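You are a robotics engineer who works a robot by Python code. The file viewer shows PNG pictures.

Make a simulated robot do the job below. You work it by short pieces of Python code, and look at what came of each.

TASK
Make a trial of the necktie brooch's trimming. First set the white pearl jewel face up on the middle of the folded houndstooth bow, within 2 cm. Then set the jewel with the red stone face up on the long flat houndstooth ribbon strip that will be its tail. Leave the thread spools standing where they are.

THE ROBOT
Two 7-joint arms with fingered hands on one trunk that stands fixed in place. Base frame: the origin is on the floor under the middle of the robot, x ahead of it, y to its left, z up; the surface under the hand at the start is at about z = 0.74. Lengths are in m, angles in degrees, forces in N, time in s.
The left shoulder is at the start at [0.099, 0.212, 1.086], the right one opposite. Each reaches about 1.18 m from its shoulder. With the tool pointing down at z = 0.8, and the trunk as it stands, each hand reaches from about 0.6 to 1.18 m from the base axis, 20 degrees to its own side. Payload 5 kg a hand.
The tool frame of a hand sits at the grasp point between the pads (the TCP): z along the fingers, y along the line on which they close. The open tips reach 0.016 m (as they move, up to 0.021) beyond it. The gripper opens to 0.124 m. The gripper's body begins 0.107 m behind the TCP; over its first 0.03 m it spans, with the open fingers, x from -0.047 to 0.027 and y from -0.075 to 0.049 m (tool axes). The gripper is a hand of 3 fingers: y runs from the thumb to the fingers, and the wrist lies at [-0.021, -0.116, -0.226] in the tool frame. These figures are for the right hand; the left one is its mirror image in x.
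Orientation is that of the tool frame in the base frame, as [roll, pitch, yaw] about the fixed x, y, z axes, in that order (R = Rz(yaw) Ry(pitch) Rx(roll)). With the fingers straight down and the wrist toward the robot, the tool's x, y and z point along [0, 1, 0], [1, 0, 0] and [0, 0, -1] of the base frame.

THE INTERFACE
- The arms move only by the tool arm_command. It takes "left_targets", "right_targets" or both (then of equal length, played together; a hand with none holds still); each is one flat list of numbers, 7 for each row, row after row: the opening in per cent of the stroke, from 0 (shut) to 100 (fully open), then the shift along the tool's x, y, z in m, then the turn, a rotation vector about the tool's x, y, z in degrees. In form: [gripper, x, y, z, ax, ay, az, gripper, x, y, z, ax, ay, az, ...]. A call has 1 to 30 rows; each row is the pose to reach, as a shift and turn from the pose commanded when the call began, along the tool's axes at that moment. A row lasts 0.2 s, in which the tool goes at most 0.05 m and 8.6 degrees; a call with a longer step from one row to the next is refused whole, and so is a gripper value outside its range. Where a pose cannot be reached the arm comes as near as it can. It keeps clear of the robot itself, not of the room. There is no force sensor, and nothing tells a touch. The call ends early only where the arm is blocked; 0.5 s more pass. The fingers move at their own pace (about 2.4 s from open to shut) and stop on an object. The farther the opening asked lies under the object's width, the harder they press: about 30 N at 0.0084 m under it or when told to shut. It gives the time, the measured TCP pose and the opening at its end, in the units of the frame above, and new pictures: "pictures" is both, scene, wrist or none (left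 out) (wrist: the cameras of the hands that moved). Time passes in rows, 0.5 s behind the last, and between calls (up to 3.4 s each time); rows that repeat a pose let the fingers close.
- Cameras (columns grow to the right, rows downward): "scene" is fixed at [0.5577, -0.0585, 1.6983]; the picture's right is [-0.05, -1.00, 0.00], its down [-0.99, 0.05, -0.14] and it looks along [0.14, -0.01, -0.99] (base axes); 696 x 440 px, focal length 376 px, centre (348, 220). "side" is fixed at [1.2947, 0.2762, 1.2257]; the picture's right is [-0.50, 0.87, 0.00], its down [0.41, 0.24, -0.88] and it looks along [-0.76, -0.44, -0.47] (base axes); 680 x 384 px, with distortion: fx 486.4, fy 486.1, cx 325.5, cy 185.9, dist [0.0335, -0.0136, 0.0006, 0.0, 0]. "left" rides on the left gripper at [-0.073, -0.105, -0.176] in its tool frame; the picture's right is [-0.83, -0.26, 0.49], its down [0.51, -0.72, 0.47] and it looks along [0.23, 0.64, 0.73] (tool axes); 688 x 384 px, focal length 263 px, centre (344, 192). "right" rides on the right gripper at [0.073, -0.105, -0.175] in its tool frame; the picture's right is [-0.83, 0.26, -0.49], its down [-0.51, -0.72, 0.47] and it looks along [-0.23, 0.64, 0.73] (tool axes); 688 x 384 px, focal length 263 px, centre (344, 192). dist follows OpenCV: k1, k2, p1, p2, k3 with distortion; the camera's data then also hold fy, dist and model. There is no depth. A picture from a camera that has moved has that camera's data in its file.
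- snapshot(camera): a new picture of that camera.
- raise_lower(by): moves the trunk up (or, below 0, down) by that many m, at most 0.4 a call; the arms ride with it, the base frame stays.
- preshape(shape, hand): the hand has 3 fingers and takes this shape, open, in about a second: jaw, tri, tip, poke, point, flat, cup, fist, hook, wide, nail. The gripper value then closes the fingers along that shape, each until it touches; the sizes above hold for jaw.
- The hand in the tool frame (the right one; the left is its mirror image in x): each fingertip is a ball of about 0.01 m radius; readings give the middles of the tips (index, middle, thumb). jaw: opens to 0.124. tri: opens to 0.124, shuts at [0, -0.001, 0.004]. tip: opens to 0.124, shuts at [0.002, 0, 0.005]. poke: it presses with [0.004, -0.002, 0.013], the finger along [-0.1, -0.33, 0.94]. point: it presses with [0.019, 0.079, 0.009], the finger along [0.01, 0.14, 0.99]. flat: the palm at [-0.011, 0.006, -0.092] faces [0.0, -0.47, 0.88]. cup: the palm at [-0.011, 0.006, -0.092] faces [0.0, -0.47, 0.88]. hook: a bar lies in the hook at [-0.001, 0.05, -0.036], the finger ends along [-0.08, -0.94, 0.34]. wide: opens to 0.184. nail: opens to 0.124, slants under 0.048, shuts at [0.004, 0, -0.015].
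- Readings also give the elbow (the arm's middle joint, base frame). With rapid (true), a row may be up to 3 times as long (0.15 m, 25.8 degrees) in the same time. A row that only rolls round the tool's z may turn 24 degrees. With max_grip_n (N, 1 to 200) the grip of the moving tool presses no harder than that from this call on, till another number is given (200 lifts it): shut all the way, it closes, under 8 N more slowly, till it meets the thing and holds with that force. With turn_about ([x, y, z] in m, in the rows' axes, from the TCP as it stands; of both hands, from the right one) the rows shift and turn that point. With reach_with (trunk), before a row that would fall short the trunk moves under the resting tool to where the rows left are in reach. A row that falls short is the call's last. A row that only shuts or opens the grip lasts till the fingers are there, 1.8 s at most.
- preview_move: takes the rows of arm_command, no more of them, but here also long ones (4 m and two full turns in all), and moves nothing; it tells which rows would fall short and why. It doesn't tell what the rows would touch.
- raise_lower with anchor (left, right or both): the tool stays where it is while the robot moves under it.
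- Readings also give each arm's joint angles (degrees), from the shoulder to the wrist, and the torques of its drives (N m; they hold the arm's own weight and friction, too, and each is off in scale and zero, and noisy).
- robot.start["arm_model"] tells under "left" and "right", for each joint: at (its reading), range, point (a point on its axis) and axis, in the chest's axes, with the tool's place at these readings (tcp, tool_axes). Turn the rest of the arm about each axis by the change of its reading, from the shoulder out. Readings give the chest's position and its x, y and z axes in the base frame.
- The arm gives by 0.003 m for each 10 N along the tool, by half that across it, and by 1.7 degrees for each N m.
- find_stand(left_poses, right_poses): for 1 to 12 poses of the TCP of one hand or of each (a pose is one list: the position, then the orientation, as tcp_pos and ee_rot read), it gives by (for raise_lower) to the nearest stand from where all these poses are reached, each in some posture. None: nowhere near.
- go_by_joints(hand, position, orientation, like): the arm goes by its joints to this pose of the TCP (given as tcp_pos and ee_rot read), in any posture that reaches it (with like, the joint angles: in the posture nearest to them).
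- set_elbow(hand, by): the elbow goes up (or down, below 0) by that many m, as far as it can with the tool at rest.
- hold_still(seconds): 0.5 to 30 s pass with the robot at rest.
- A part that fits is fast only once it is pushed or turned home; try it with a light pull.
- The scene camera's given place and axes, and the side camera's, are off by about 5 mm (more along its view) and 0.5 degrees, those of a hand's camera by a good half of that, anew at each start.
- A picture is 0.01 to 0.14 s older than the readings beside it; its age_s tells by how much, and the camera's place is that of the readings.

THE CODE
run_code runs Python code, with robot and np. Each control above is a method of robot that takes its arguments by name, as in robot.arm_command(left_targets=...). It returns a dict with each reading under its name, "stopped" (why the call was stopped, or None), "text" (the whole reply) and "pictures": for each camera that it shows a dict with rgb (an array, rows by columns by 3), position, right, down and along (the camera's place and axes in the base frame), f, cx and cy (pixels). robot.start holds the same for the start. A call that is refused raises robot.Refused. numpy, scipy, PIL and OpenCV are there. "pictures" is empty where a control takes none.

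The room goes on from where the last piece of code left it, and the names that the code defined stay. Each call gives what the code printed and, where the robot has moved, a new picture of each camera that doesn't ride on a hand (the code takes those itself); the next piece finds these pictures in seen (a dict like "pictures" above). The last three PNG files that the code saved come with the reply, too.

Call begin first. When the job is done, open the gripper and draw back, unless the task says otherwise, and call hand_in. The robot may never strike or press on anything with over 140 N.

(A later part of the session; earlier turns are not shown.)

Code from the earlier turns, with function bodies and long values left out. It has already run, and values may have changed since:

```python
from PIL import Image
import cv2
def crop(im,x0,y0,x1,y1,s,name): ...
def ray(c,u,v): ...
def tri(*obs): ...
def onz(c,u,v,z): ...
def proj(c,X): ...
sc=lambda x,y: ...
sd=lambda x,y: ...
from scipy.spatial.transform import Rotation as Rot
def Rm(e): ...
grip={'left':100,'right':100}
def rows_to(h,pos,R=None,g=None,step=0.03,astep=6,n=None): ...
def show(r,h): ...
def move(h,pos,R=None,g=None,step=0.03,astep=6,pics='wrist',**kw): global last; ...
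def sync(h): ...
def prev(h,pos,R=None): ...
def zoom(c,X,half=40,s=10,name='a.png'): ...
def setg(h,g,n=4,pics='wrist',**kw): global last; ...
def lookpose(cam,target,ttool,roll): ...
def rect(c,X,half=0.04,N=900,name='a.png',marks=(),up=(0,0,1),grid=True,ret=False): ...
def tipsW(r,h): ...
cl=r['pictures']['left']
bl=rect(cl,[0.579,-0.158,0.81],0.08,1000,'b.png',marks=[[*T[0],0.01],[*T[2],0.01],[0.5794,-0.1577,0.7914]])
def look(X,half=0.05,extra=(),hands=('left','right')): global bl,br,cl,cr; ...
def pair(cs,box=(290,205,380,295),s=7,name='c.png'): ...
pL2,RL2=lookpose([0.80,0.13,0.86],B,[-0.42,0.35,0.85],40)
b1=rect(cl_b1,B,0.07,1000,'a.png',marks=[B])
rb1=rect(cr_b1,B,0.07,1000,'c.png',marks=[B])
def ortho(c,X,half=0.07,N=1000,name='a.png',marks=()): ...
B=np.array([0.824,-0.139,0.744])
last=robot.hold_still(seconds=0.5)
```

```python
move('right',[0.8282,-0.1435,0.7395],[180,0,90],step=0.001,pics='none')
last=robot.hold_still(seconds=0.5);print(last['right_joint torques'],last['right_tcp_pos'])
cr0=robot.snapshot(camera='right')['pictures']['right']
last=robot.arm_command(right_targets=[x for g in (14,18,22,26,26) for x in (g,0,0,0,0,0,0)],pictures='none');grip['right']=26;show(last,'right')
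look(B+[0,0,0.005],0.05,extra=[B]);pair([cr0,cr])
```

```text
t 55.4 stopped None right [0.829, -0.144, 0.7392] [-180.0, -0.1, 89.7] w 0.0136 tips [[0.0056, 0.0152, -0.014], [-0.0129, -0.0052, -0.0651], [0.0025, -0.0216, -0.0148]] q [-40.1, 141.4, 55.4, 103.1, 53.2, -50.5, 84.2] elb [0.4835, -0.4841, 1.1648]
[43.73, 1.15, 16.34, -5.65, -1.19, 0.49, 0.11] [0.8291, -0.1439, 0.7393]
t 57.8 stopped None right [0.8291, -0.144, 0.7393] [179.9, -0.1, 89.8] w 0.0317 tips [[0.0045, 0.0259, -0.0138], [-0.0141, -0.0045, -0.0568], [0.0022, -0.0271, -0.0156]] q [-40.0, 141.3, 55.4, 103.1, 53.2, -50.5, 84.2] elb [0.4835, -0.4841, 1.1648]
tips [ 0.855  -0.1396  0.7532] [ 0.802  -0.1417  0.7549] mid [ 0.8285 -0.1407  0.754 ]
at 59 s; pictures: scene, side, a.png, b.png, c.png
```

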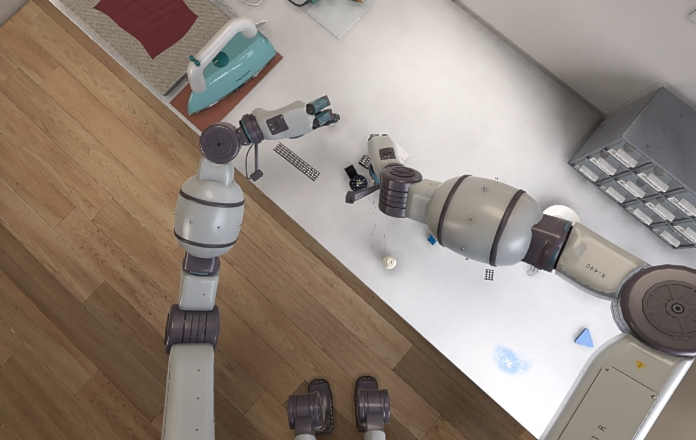

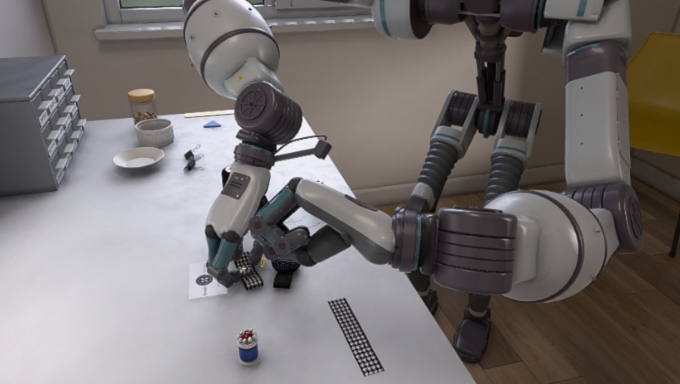

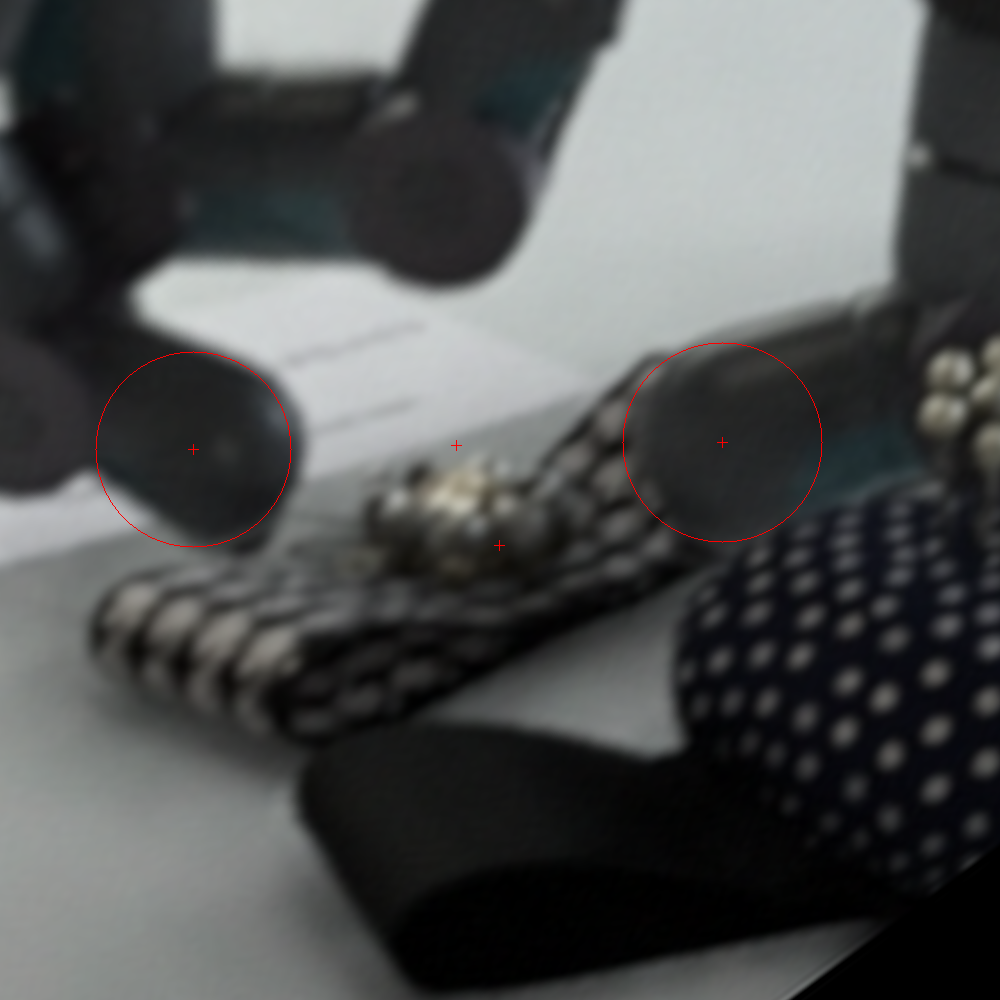

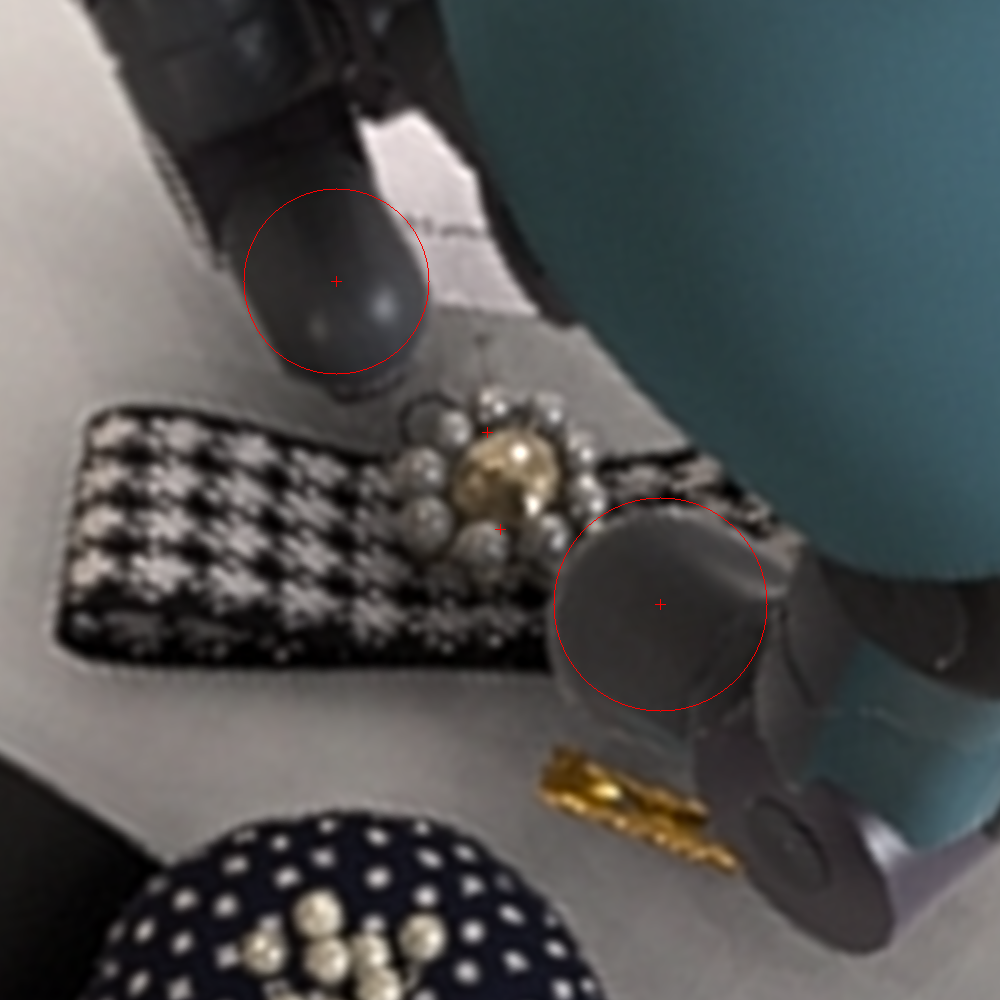

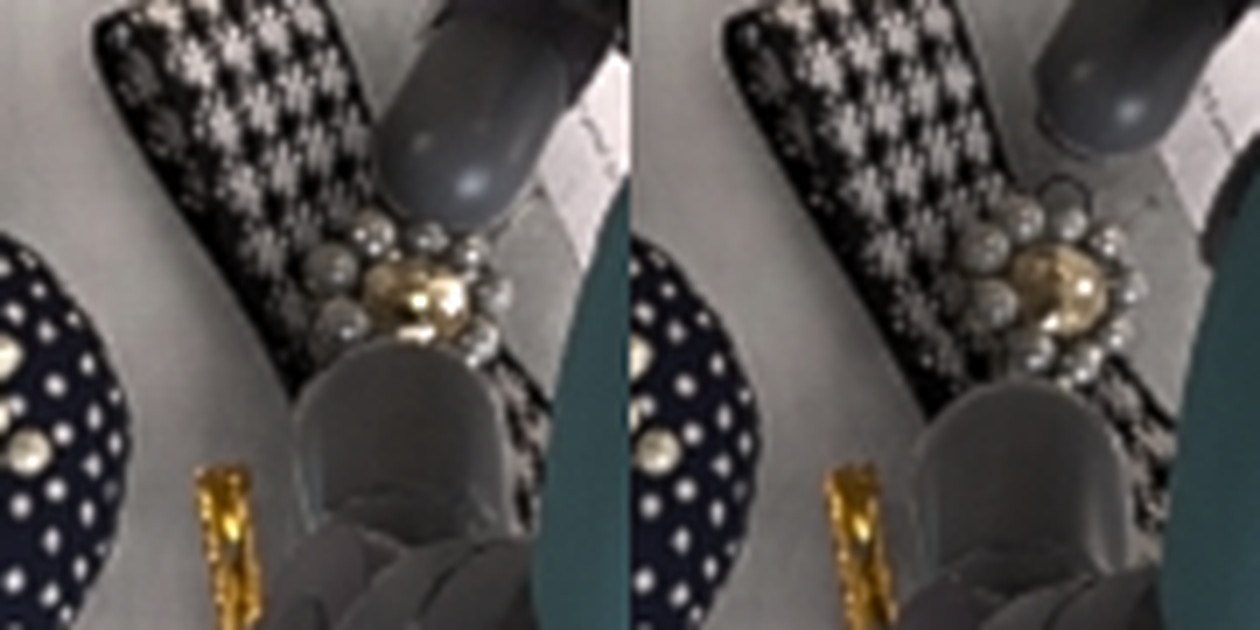

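```python
move('right',[0.8282,-0.1435,0.77],[180,0,90],step=0.006,pics='none')
move('right',[0.86,-0.18,0.82],[180,0,90],step=0.02,pics='none')
last=robot.hold_still(seconds=0.5)
look(B+[0,0,0.005],0.06,extra=[B]);ortho(cr,[0.824,-0.139,0.747],0.06,name='c.png',marks=[[*B,0.02]])
```

```text
t 64.1 stopped None right [0.828, -0.1436, 0.7706] [179.9, -0.2, 89.8] w 0.0317 tips [[0.0045, 0.0259, -0.0138], [-0.0141, -0.0045, -0.0568], [0.0022, -0.0271, -0.0156]] q [-37.3, 140.9, 55.7, 104.0, 56.3, -51.4, 82.4] elb [0.4777, -0.4917, 1.1818]
t 65.5 stopped None right [0.8617, -0.1789, 0.8193] [-180.0, -0.2, 89.8] w 0.0317 tips [[0.0045, 0.0259, -0.0138], [-0.0141, -0.0045, -0.0568], [0.0024, -0.0273, -0.0157]] q [-34.0, 138.9, 56.4, 99.7, 64.3, -50.0, 72.3] elb [0.4633, -0.5022, 1.2039]
tips [ 0.8871 -0.1748  0.833 ] [ 0.8339 -0.1768  0.8348] mid [ 0.8605 -0.1758  0.8339]
at 67 s; pictures: scene, side, a.png, b.png, c.png
```

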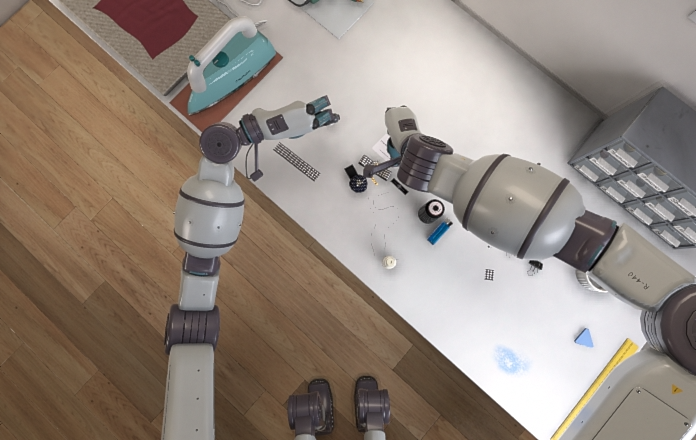

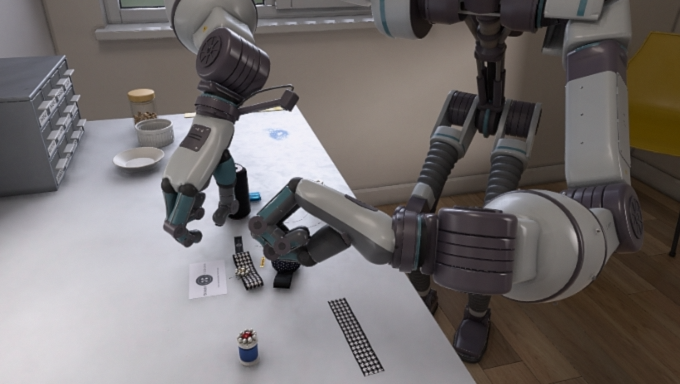

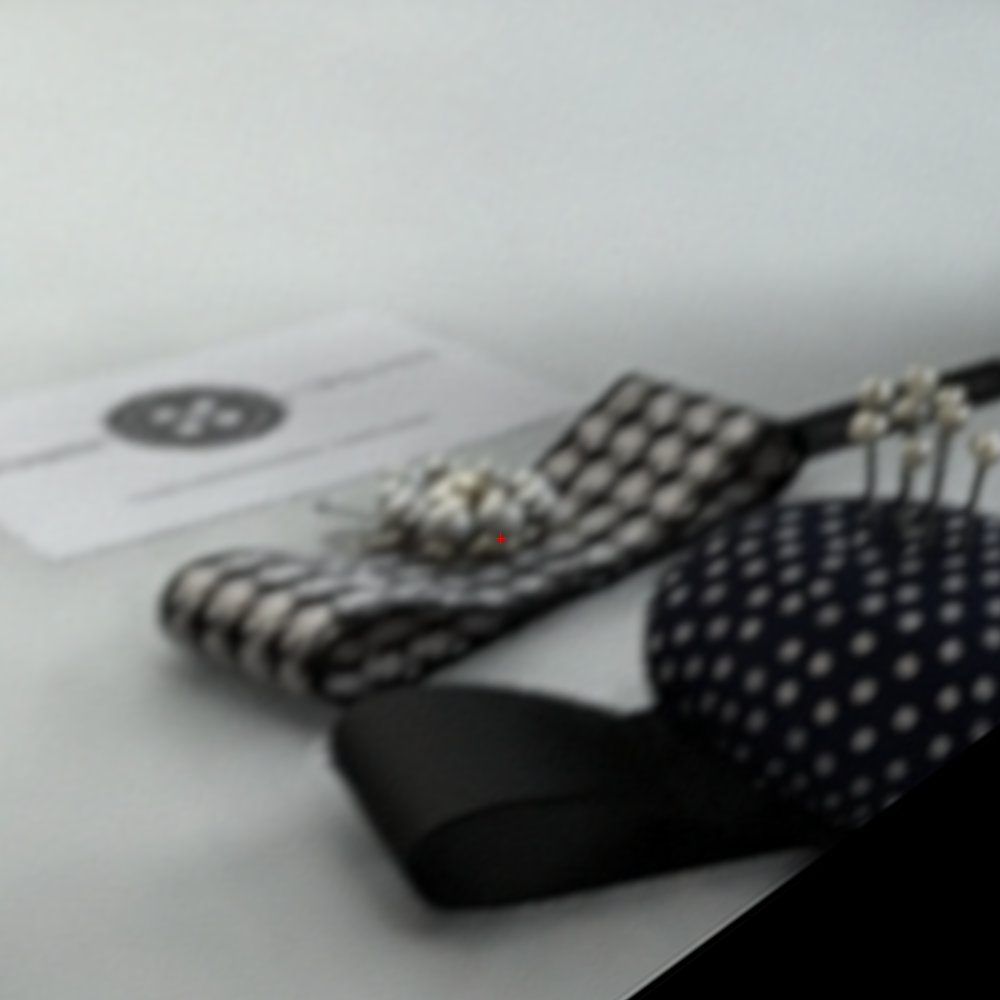

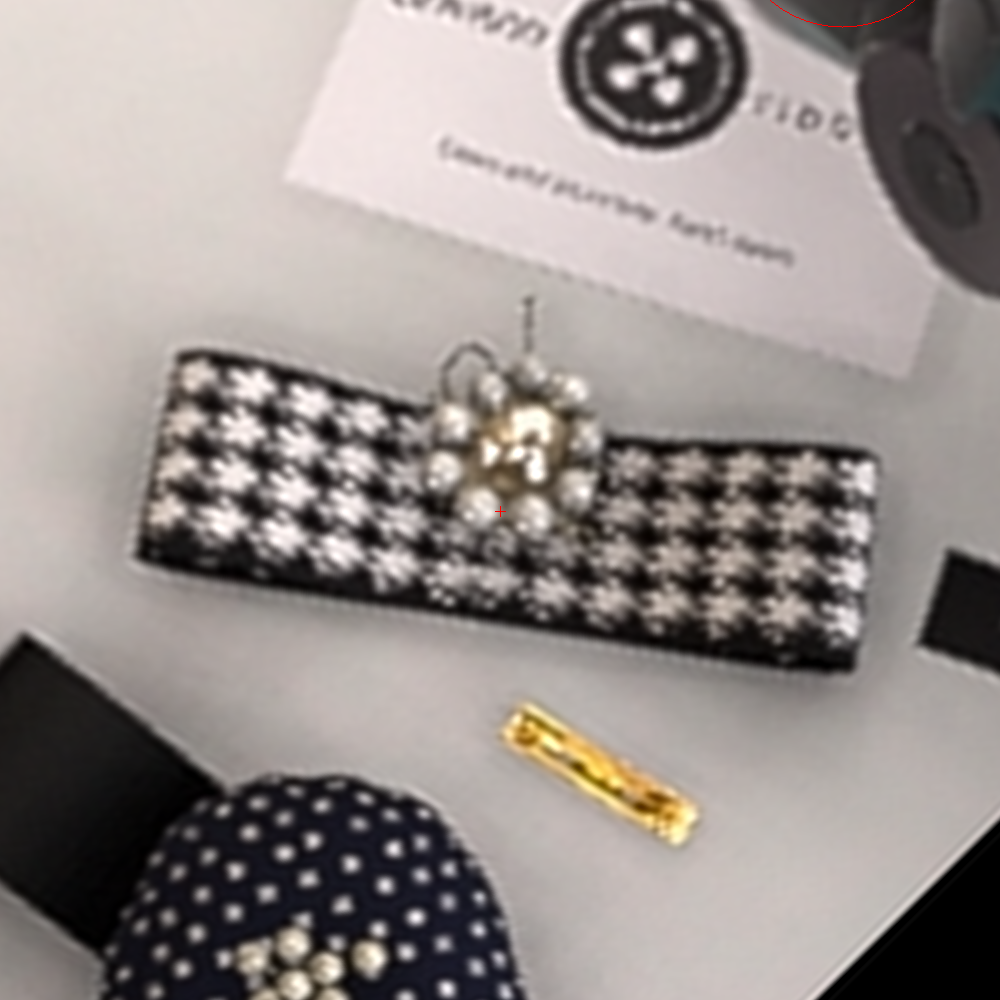

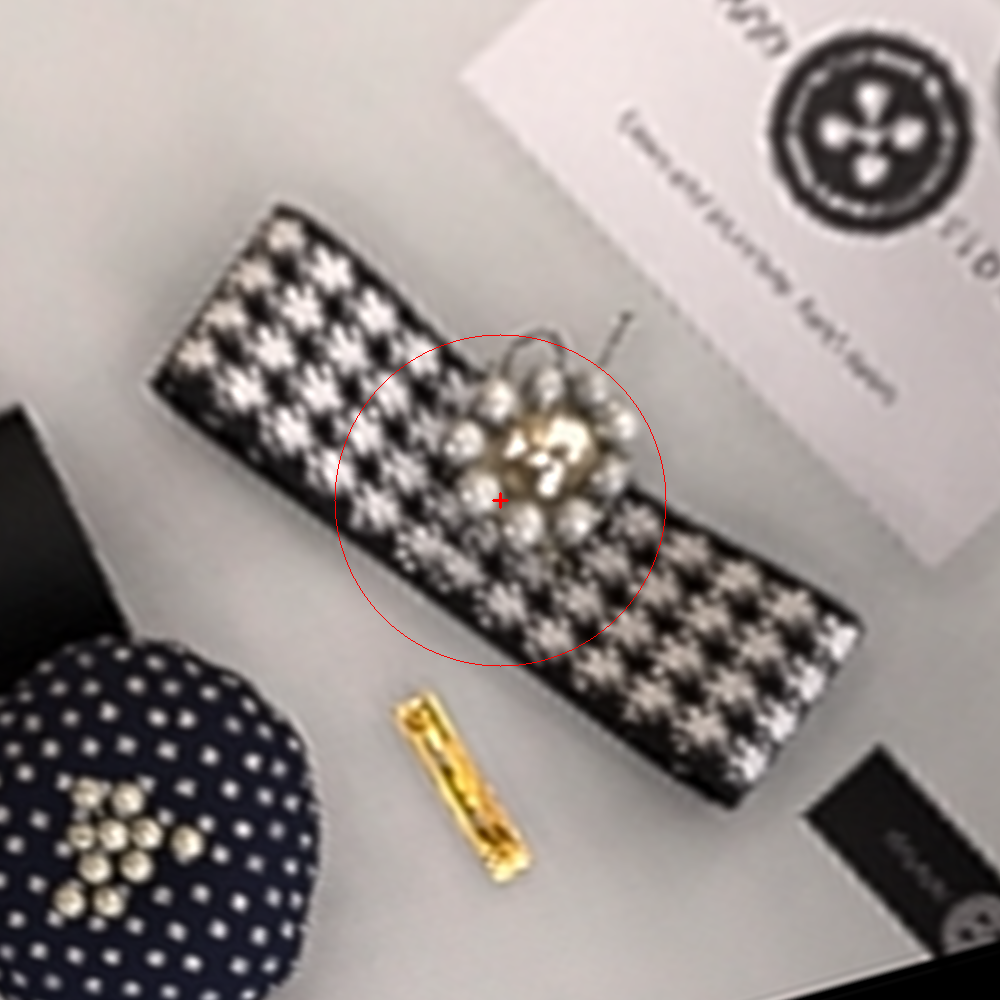

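```python
J2=np.array([0.959,-0.031,0.78]);S=np.array([0.852,0.063,0.741])
for yaw in (90,105,115,125):
    print(yaw,robot.find_stand(right_poses=[[0.961,-0.033,0.765,180,0,yaw]])['text'],robot.find_stand(right_poses=[[0.854,0.06,0.735,180,0,yaw]])['text'])
    prev('right',[0.961,-0.033,0.765],[180,0,yaw])
pL3,RL3=lookpose([0.835,0.19,0.845],J2,[-0.36,0.38,0.85],35)
print(pL3,RL3.as_euler('xyz',degrees=True),'wrist',pL3+RL3.apply([0.021,-0.116,-0.226]))
prev('left',pL3,RL3)
```

```text
90 by: -0.1 by: 0.0
right hand would fall short: row 3, 4 (row 3: joint 2 at its end (1 is at the shoulder); short by 0.026 m and 0.0 degrees; another posture of the arm reaches the last pose; with reach_with the robot looks for a place from which the rows are in reach)
right fingertips at the last pose, as now bent (base frame): [[0.988, -0.029, 0.779], [0.958, -0.046, 0.822], [0.935, -0.03, 0.781]]
105 by: -0.1 by: 0.0
right hand would fall short: row 3, 4 (row 3: joint 2 at its end (1 is at the shoulder); short by 0.015 m and 1.0 degrees; another posture of the arm reaches the last pose; with reach_with the robot looks for a place from which the rows are in reach)
right fingertips at the last pose, as now bent (base frame): [[0.986, -0.022, 0.779], [0.961, -0.046, 0.822], [0.935, -0.037, 0.781]]
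115 by: -0.2 by: 0.0
right hand would fall short: row 3, 4 (row 3: joint 2 at its end (1 is at the shoulder); short by 0.009 m and 1.0 degrees; another posture of the arm reaches the last pose; with reach_with the robot looks for a place from which the rows are in reach)
right fingertips at the last pose, as now bent (base frame): [[0.984, -0.018, 0.779], [0.964, -0.046, 0.822], [0.936, -0.041, 0.781]]
125 by: -0.2 by: 0.0
right hand would fall short: row 4, 5 (row 4: joint 2 at its end (1 is at the shoulder); short by 0.016 m and 3.0 degrees; another posture of the arm reaches the last pose; with reach_with the robot looks for a place from which the rows are in reach)
right fingertips at the last pose, as now bent (base frame): [[0.981, -0.014, 0.779], [0.966, -0.046, 0.822], [0.938, -0.046, 0.781]]
[1.02953752 0.09704773 0.87406937] [120.97797336 -23.90933079  46.36606585] wrist [0.85461426 0.28090108 0.8980026 ]
every row is in reach
left fingertips at the last pose, as now bent (base frame): [[0.971, 0.126, 0.9], [0.983, 0.142, 0.907], [0.997, 0.077, 0.891]]
at 73 s; pictures: scene, side
```

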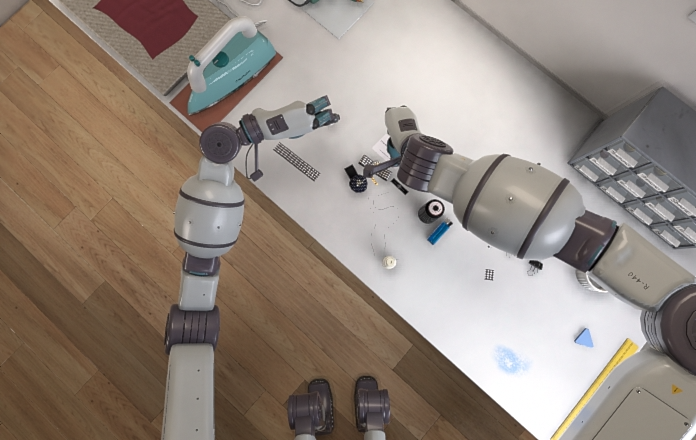

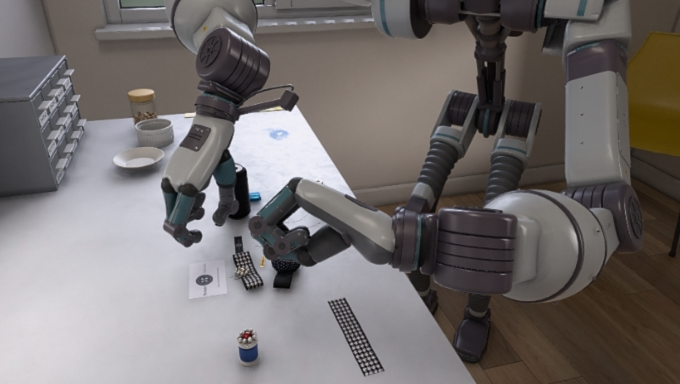

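```python
move('right',[0.86,-0.18,0.86],[180,0,105],step=0.02,pics='none')
last=robot.set_elbow(hand='right',by=-0.12);show(last,'right');print(last['text'][:200])
for yaw in (105,115):
    prev('right',[0.961,-0.033,0.765],[180,0,yaw]);prev('right',[0.854,0.06,0.735],[180,0,yaw])
```

```text
t 77.7 stopped None right [0.8605, -0.18, 0.8596] [179.6, -0.1, 105.1] w 0.0317 tips [[0.0045, 0.0259, -0.0138], [-0.0141, -0.0045, -0.0568], [0.0024, -0.0273, -0.0157]] q [-31.1, 136.4, 57.0, 98.5, 75.7, -42.5, 49.1] elb [0.4444, -0.5211, 1.2132]
t 79.5 stopped None right [0.8609, -0.1803, 0.8615] [180.0, -0.1, 105.0] w 0.0317 tips [[0.0045, 0.0259, -0.0138], [-0.0141, -0.0045, -0.0568], [0.0024, -0.0273, -0.0157]] q [-51.2, 131.6, 85.9, 98.4, 67.6, -58.2, 42.3] elb [0.4431, -0.5474, 1.1036]
time_s: 79.5
left_tcp_pos: [0.9406, -0.033, 0.8804]
left_ee_rot: [126.1, -28.8, 21.3]
left_width: 0.0
left_shape: fist
left_fingertips: [[-0.0076, -0.0058, -0.0691], [0.0137, -0.0093, -0.0693], [-0.02
right hand would fall short: row 4, 5 (row 4: joint 2 at its end (1 is at the shoulder); short by 0.022 m and 0.0 degrees; another posture of the arm reaches the last pose; with reach_with the robot looks for a place from which the rows are in reach)
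right fingertips at the last pose, as now bent (base frame): [[0.986, -0.022, 0.779], [0.961, -0.046, 0.822], [0.935, -0.037, 0.781]]
right hand would fall short: row 5, 6 (row 5: joint 2 at its end (1 is at the shoulder); short by 0.047 m and 0.0 degrees; another posture of the arm reaches the last pose; with reach_with the robot looks for a place from which the rows are in reach)
right fingertips at the last pose, as now bent (base frame): [[0.879, 0.071, 0.749], [0.854, 0.047, 0.792], [0.828, 0.057, 0.751]]
right hand would fall short: row 4, 5 (row 4: joint 2 at its end (1 is at the shoulder); short by 0.016 m and 1.0 degrees; another posture of the arm reaches the last pose; with reach_with the robot looks for a place from which the rows are in reach)
right fingertips at the last pose, as now bent (base frame): [[0.984, -0.018, 0.779], [0.964, -0.046, 0.822], [0.936, -0.041, 0.781]]
right hand would fall short: row 5, 6 (row 5: joint 1, 2 at its end (1 is at the shoulder); short by 0.039 m and 1.0 degrees; another posture of the arm reaches the last pose; with reach_with the robot looks for a place from which the rows are in reach)
right fingertips at the last pose, as now bent (base frame): [[0.877, 0.075, 0.749], [0.857, 0.047, 0.792], [0.829, 0.052, 0.751]]
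at 80 s; pictures: scene, side
```

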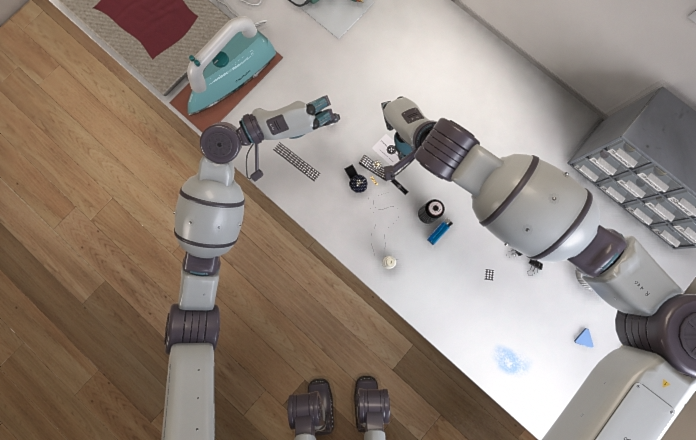

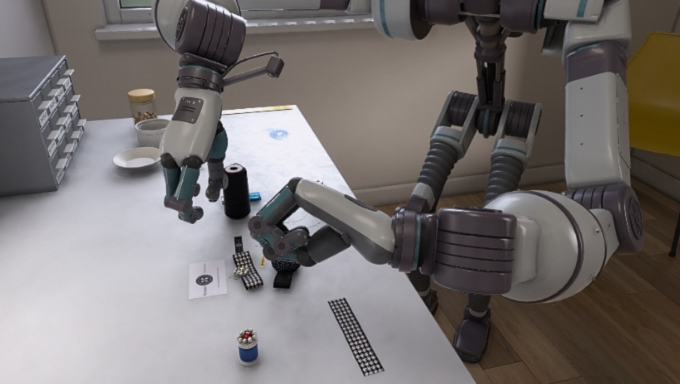

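```python
camR=np.array([0.073,-0.105,-0.175])
def lookposeR(cam,target,ttool,roll):
    d=np.array(target)-np.array(cam);d/=np.linalg.norm(d);t=np.array(ttool,float);t/=np.linalg.norm(t)
    R0=Rot.align_vectors([d,[0,0,-1]],[t,[0,-0.5,0.86]],weights=[1e6,1])[0]
    R=Rot.from_rotvec(d*np.radians(roll))*R0
    return np.array(cam)-R.apply(camR),R
for roll in (-25,-40,-55):
    pR,RR=lookposeR([0.875,-0.26,0.85],J2,[0.38,0.37,0.85],roll)
    print(roll,pR.round(3),RR.as_euler('xyz',degrees=True).round(0),'wrist',(pR+RR.apply([-0.021,-0.116,-0.226])).round(3))
    prev('right',pR,RR)
for yaw in (55,70,90):
    print(yaw);prev('left',[0.93,0.03,0.90],[180,0,yaw]);prev('left',[0.961,-0.03,0.765],[180,0,yaw]);prev('left',[0.854,0.06,0.735],[180,0,yaw])
```

```text
-25 [ 1.062 -0.151  0.854] [125.  14. 140.] wrist [ 0.911 -0.352  0.893]
every row is in reach
right fingertips at the last pose, as now bent (base frame): [[1.056, -0.141, 0.881], [1.035, -0.192, 0.885], [1.045, -0.173, 0.84]]
-40 [ 1.049 -0.136  0.886] [120.  28. 143.] wrist [ 0.905 -0.345  0.909]
every row is in reach
right fingertips at the last pose, as now bent (base frame): [[1.036, -0.124, 0.911], [1.018, -0.176, 0.915], [1.037, -0.16, 0.872]]
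-55 [ 1.027 -0.12   0.914] [115.  42. 144.] wrist [ 0.895 -0.337  0.922]
every row is in reach
right fingertips at the last pose, as now bent (base frame): [[1.009, -0.107, 0.933], [0.993, -0.16, 0.938], [1.02, -0.146, 0.899]]
55
every row is in reach
left fingertips at the last pose, as now bent (base frame): [[0.92, 0.027, 0.97], [0.93, 0.046, 0.971], [0.931, -0.004, 0.924]]
every row is in reach
left fingertips at the last pose, as now bent (base frame): [[0.951, -0.033, 0.835], [0.961, -0.014, 0.836], [0.962, -0.064, 0.789]]
every row is in reach
left fingertips at the last pose, as now bent (base frame): [[0.844, 0.057, 0.805], [0.854, 0.076, 0.806], [0.855, 0.026, 0.759]]
70
every row is in reach
left fingertips at the last pose, as now bent (base frame): [[0.921, 0.024, 0.97], [0.926, 0.046, 0.971], [0.939, -0.002, 0.924]]
every row is in reach
left fingertips at the last pose, as now bent (base frame): [[0.952, -0.036, 0.835], [0.957, -0.014, 0.836], [0.97, -0.062, 0.789]]
every row is in reach
left fingertips at the last pose, as now bent (base frame): [[0.845, 0.054, 0.805], [0.85, 0.076, 0.806], [0.863, 0.028, 0.759]]
90
every row is in reach
left fingertips at the last pose, as now bent (base frame): [[0.924, 0.022, 0.97], [0.921, 0.044, 0.971], [0.95, 0.003, 0.924]]
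every row is in reach
left fingertips at the last pose, as now bent (base frame): [[0.955, -0.038, 0.835], [0.952, -0.016, 0.836], [0.981, -0.057, 0.789]]
every row is in reach
left fingertips at the last pose, as now bent (base frame): [[0.848, 0.052, 0.805], [0.845, 0.074, 0.806], [0.874, 0.033, 0.759]]
at 86 s; pictures: scene, side
```

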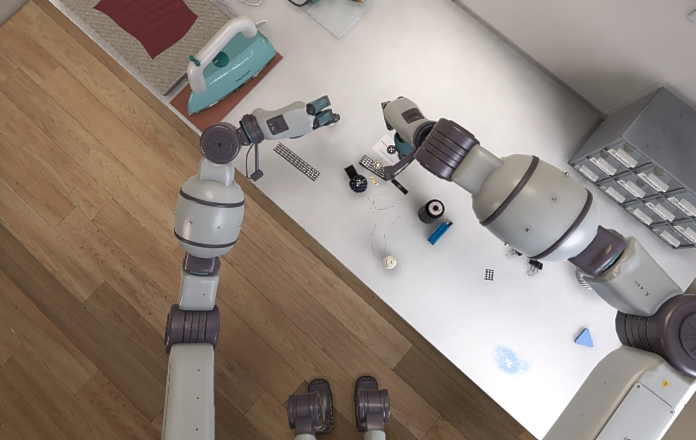

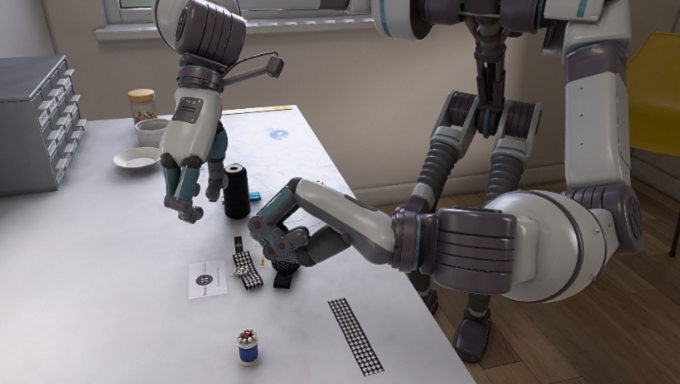

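```python
move('left',[0.94,0.0,0.92],RL2,pics='none')
move('left',[0.94,0.01,0.92],[180,0,70],pics='none')
last=robot.preshape(shape='nail',hand='left');setg('left',35,2,pics='none')
last=robot.preshape(shape='fist',hand='right');grip['right']=100
pR,RR=lookposeR([0.875,-0.26,0.85],J2,[0.38,0.37,0.85],-35)
move('right',pR+[0,-0.02,0.07],RR,pics='none')
c=robot.snapshot(camera='right')['pictures']['right'];Image.fromarray(c['rgb']).resize((1376,768)).save('a.png');cr_r0=c
```

```text
t 90.2 stopped None left [0.9384, 0.0002, 0.9208] [126.2, -28.7, 21.2] w 0.0 tips [[-0.0076, -0.0058, -0.0691], [0.0137, -0.0093, -0.0693], [-0.0268, 0.0204, -0.023]] q [82.5, 17.8, -21.9, 78.1, 101.9, -55.1, -86.3] elb [0.4557, 0.3444, 0.7952]
t 93.8 stopped None left [0.9395, 0.0087, 0.9221] [-180.0, 0.0, 70.1] w 0.0 tips [[-0.0076, -0.0058, -0.0691], [0.0137, -0.0093, -0.0693], [-0.0268, 0.0204, -0.023]] q [102.2, 14.6, -40.8, 79.2, 39.8, -88.1, 19.3] elb [0.5385, 0.3103, 0.9256]
t 97.2 stopped None left [0.9396, 0.0084, 0.9223] [179.9, 0.0, 70.0] w 0.042 tips [[-0.0027, 0.0302, -0.0144], [0.0128, -0.0034, -0.0568], [-0.0028, -0.0323, -0.0154]] q [102.2, 14.6, -40.9, 79.2, 39.8, -88.1, 19.3] elb [0.5385, 0.3103, 0.9256]
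t 103.1 stopped None right [1.054, -0.1619, 0.9453] [121.9, 23.6, 142.1] w 0.0 tips [[0.009, -0.0068, -0.069], [-0.0144, -0.0077, -0.0684], [0.0268, 0.0199, -0.023]] q [-43.5, 145.8, 50.2, 60.1, 59.8, 45.9, 26.2] elb [0.5034, -0.4578, 1.1389]
at 104 s; pictures: scene, side, a.png
```

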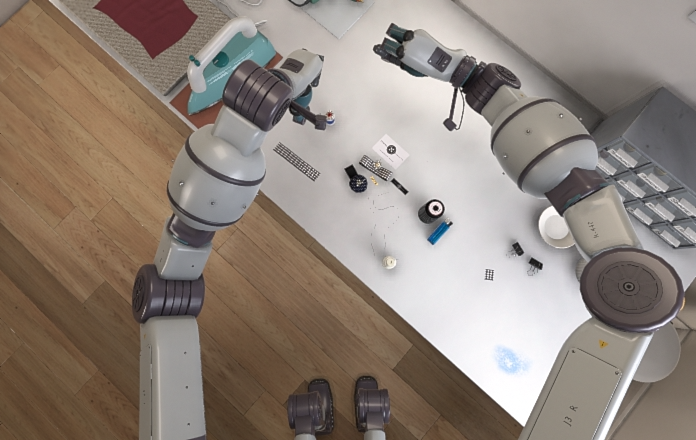

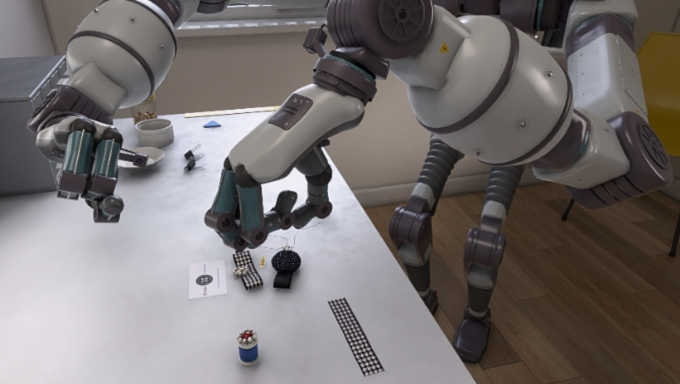

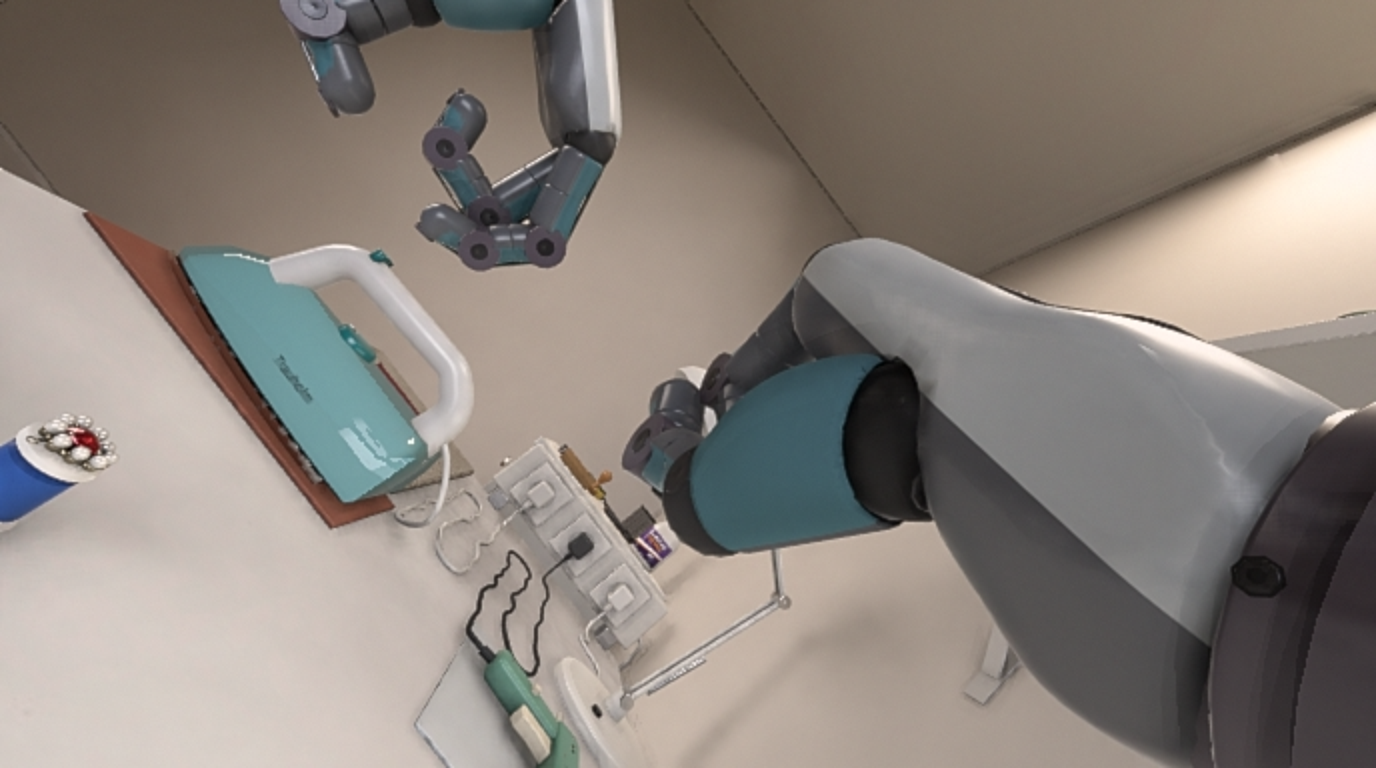

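```python
prev('right',pR,RR)
move('right',pR,RR,step=0.015,pics='none')
move('left',[0.959,-0.029,0.81],[180,0,70],step=0.02,pics='none')
last=robot.hold_still(seconds=0.5)
def look2(X,half=0.05,extra=()):
    global cl,cr,bl,br
    T=tipsW(last,'left');print('tips',T[0].round(4),T[2].round(4),'mid',((T[0]+T[2])/2).round(4))
    m=[[*T[0],0.01],[*T[2],0.01],(T[0]+T[2])/2,*extra]
    cr=robot.snapshot(camera='right')['pictures']['right'];br=rect(cr,X,half,1000,'a.png',marks=m)
    cl=robot.snapshot(camera='left')['pictures']['left'];bl=rect(cl,X,half,1000,'b.png',marks=m)
look2(J2+[0,0,0.01],0.06,extra=[J2])
b0=rect(cr_r0,J2,0.03,900,'c.png')
```

```text
every row is in reach
right fingertips at the last pose, as now bent (base frame): [[1.0, -0.177, 0.9], [1.017, -0.191, 0.909], [1.021, -0.125, 0.892]]
t 108.9 stopped None right [1.054, -0.1427, 0.8764] [121.9, 23.6, 142.1] w 0.0 tips [[0.009, -0.0068, -0.069], [-0.0144, -0.0077, -0.0684], [0.0268, 0.0199, -0.023]] q [-52.4, 147.0, 56.9, 56.9, 56.7, 45.7, 23.0] elb [0.5145, -0.4451, 1.0841]
t 110.8 stopped None left [0.9597, -0.0297, 0.8111] [180.0, 0.0, 70.0] w 0.0422 tips [[-0.0037, 0.0321, -0.0138], [0.0128, -0.0034, -0.0568], [-0.0017, -0.0326, -0.0167]] q [96.8, 11.2, -44.0, 73.2, 34.9, -78.6, 19.2] elb [0.5284, 0.2798, 0.8811]
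tips [ 0.9883 -0.044   0.8255] [ 0.9282 -0.02    0.8282] mid [ 0.9582 -0.032   0.8268]
at 113 s; pictures: scene, side, a.png, b.png, c.png
```

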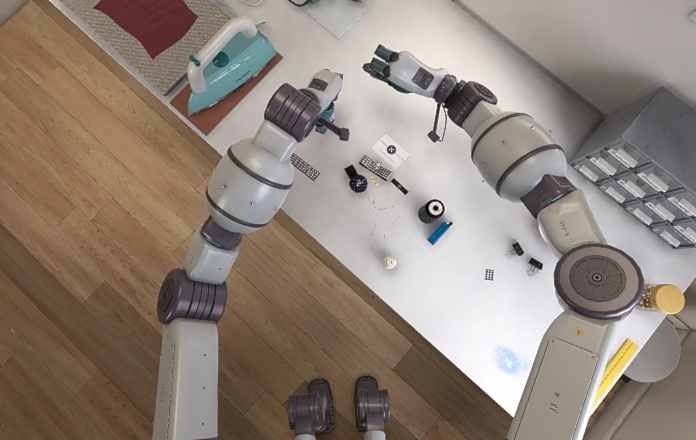

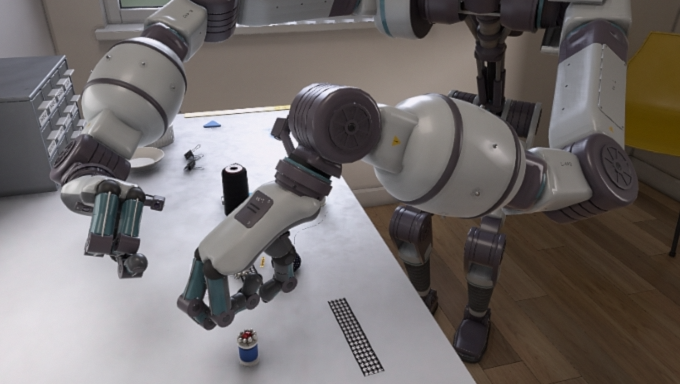

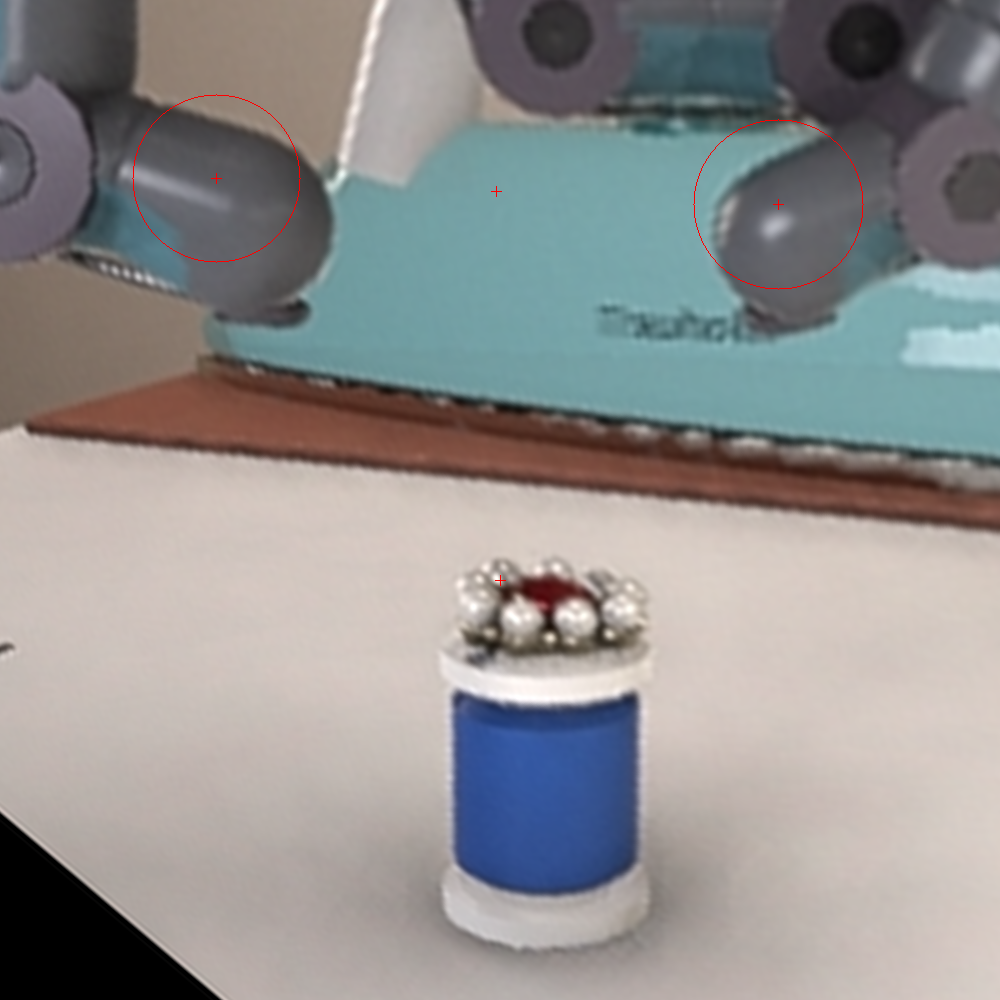

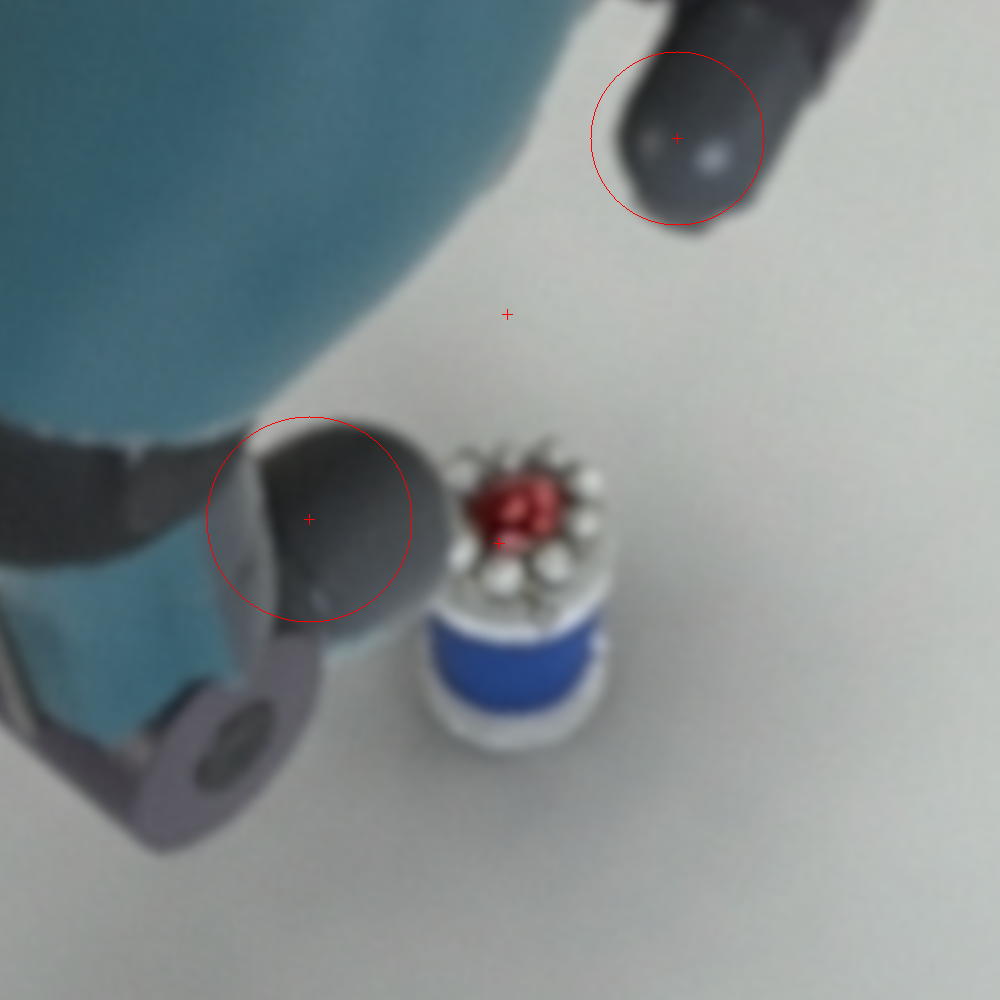

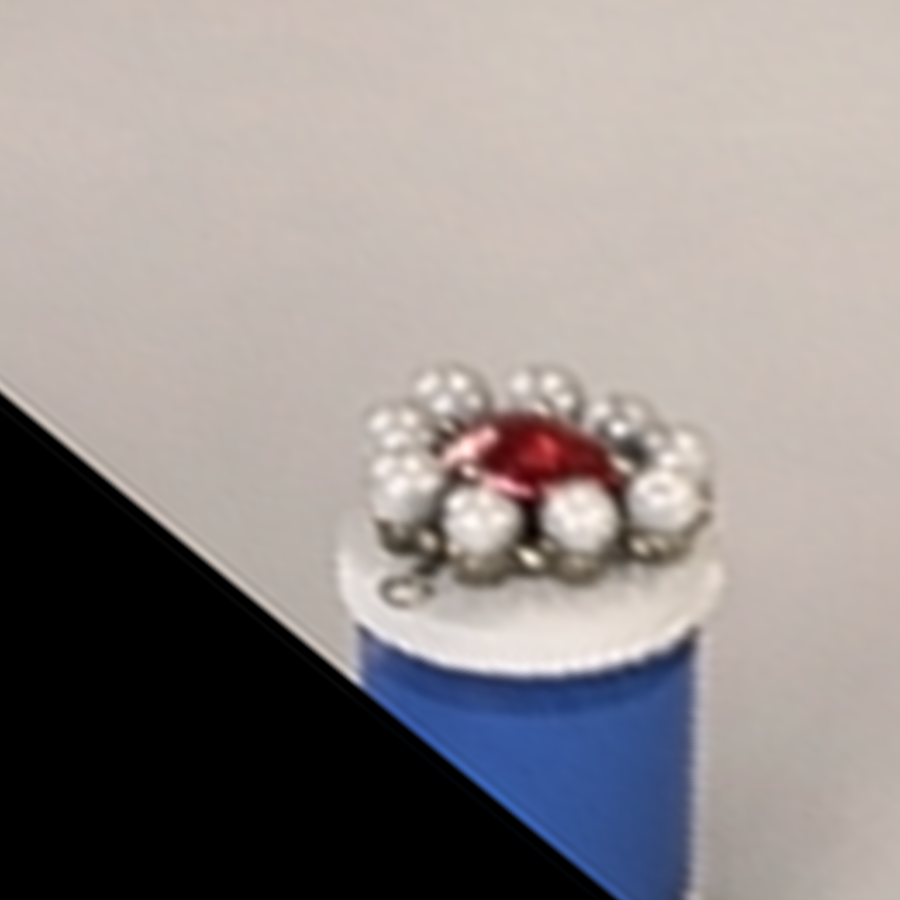

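```python
print('jewel',tri(br(551,600),bl(520,515)),'thumb',tri(br(252,232),bl(350,522)),'index',tri(br(790,245),bl(697,145)))
ortho(cr_r0,[0.963,-0.031,0.778],0.025,name='c.png')
move('left',[0.959,-0.029,0.82],[180,0,70],step=0.02,pics='none')
last=robot.preshape(shape='tip',hand='left')
for g in (32,22,14):setg('left',g,2,pics='none')
look2(J2+[0,0,0.02],0.06,extra=[J2])
```

```text
jewel (array([ 0.9654, -0.032 ,  0.7772]), [0.0001, 0.0001]) thumb (array([ 0.9319, -0.0224,  0.8224]), [0.0004, 0.0004]) index (array([ 0.9901, -0.0457,  0.8216]), [0.0011, 0.0011])
t 116.9 stopped None left [0.9592, -0.0281, 0.822] [179.9, -0.1, 70.0] w 0.0422 tips [[-0.0037, 0.0321, -0.0138], [0.0128, -0.0034, -0.0568], [-0.0017, -0.0326, -0.0167]] q [97.8, 11.5, -44.6, 73.2, 35.7, -79.0, 19.6] elb [0.5276, 0.2825, 0.8901]
t 120.0 stopped None left [0.9593, -0.0281, 0.8216] [179.9, 0.0, 70.0] w 0.038 tips [[-0.0006, 0.0286, 0.005], [0.0128, -0.0034, -0.0568], [0.0003, -0.0307, 0.0029]] q [97.8, 11.5, -44.5, 73.2, 35.7, -79.0, 19.6] elb [0.5276, 0.2825, 0.8901]
t 121.3 stopped None left [0.9593, -0.0281, 0.8216] [179.9, 0.0, 70.0] w 0.0271 tips [[-0.0012, 0.0238, 0.0052], [0.0128, -0.0034, -0.0568], [-0.0005, -0.0249, 0.0033]] q [97.8, 11.5, -44.5, 73.2, 35.7, -79.0, 19.6] elb [0.5276, 0.2825, 0.8901]
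t 122.8 stopped None left [0.9593, -0.0281, 0.8216] [179.9, 0.0, 70.0] w 0.0136 tips [[-0.0022, 0.0172, 0.0052], [0.0128, -0.0034, -0.0568], [-0.0001, -0.0176, 0.0051]] q [97.8, 11.5, -44.5, 73.2, 35.7, -79.0, 19.6] elb [0.5276, 0.2825, 0.8901]
tips [ 0.9747 -0.0361  0.8164] [ 0.9427 -0.0222  0.8165] mid [ 0.9587 -0.0291  0.8164]
at 124 s; pictures: scene, side, c.png, a.png, b.png
```

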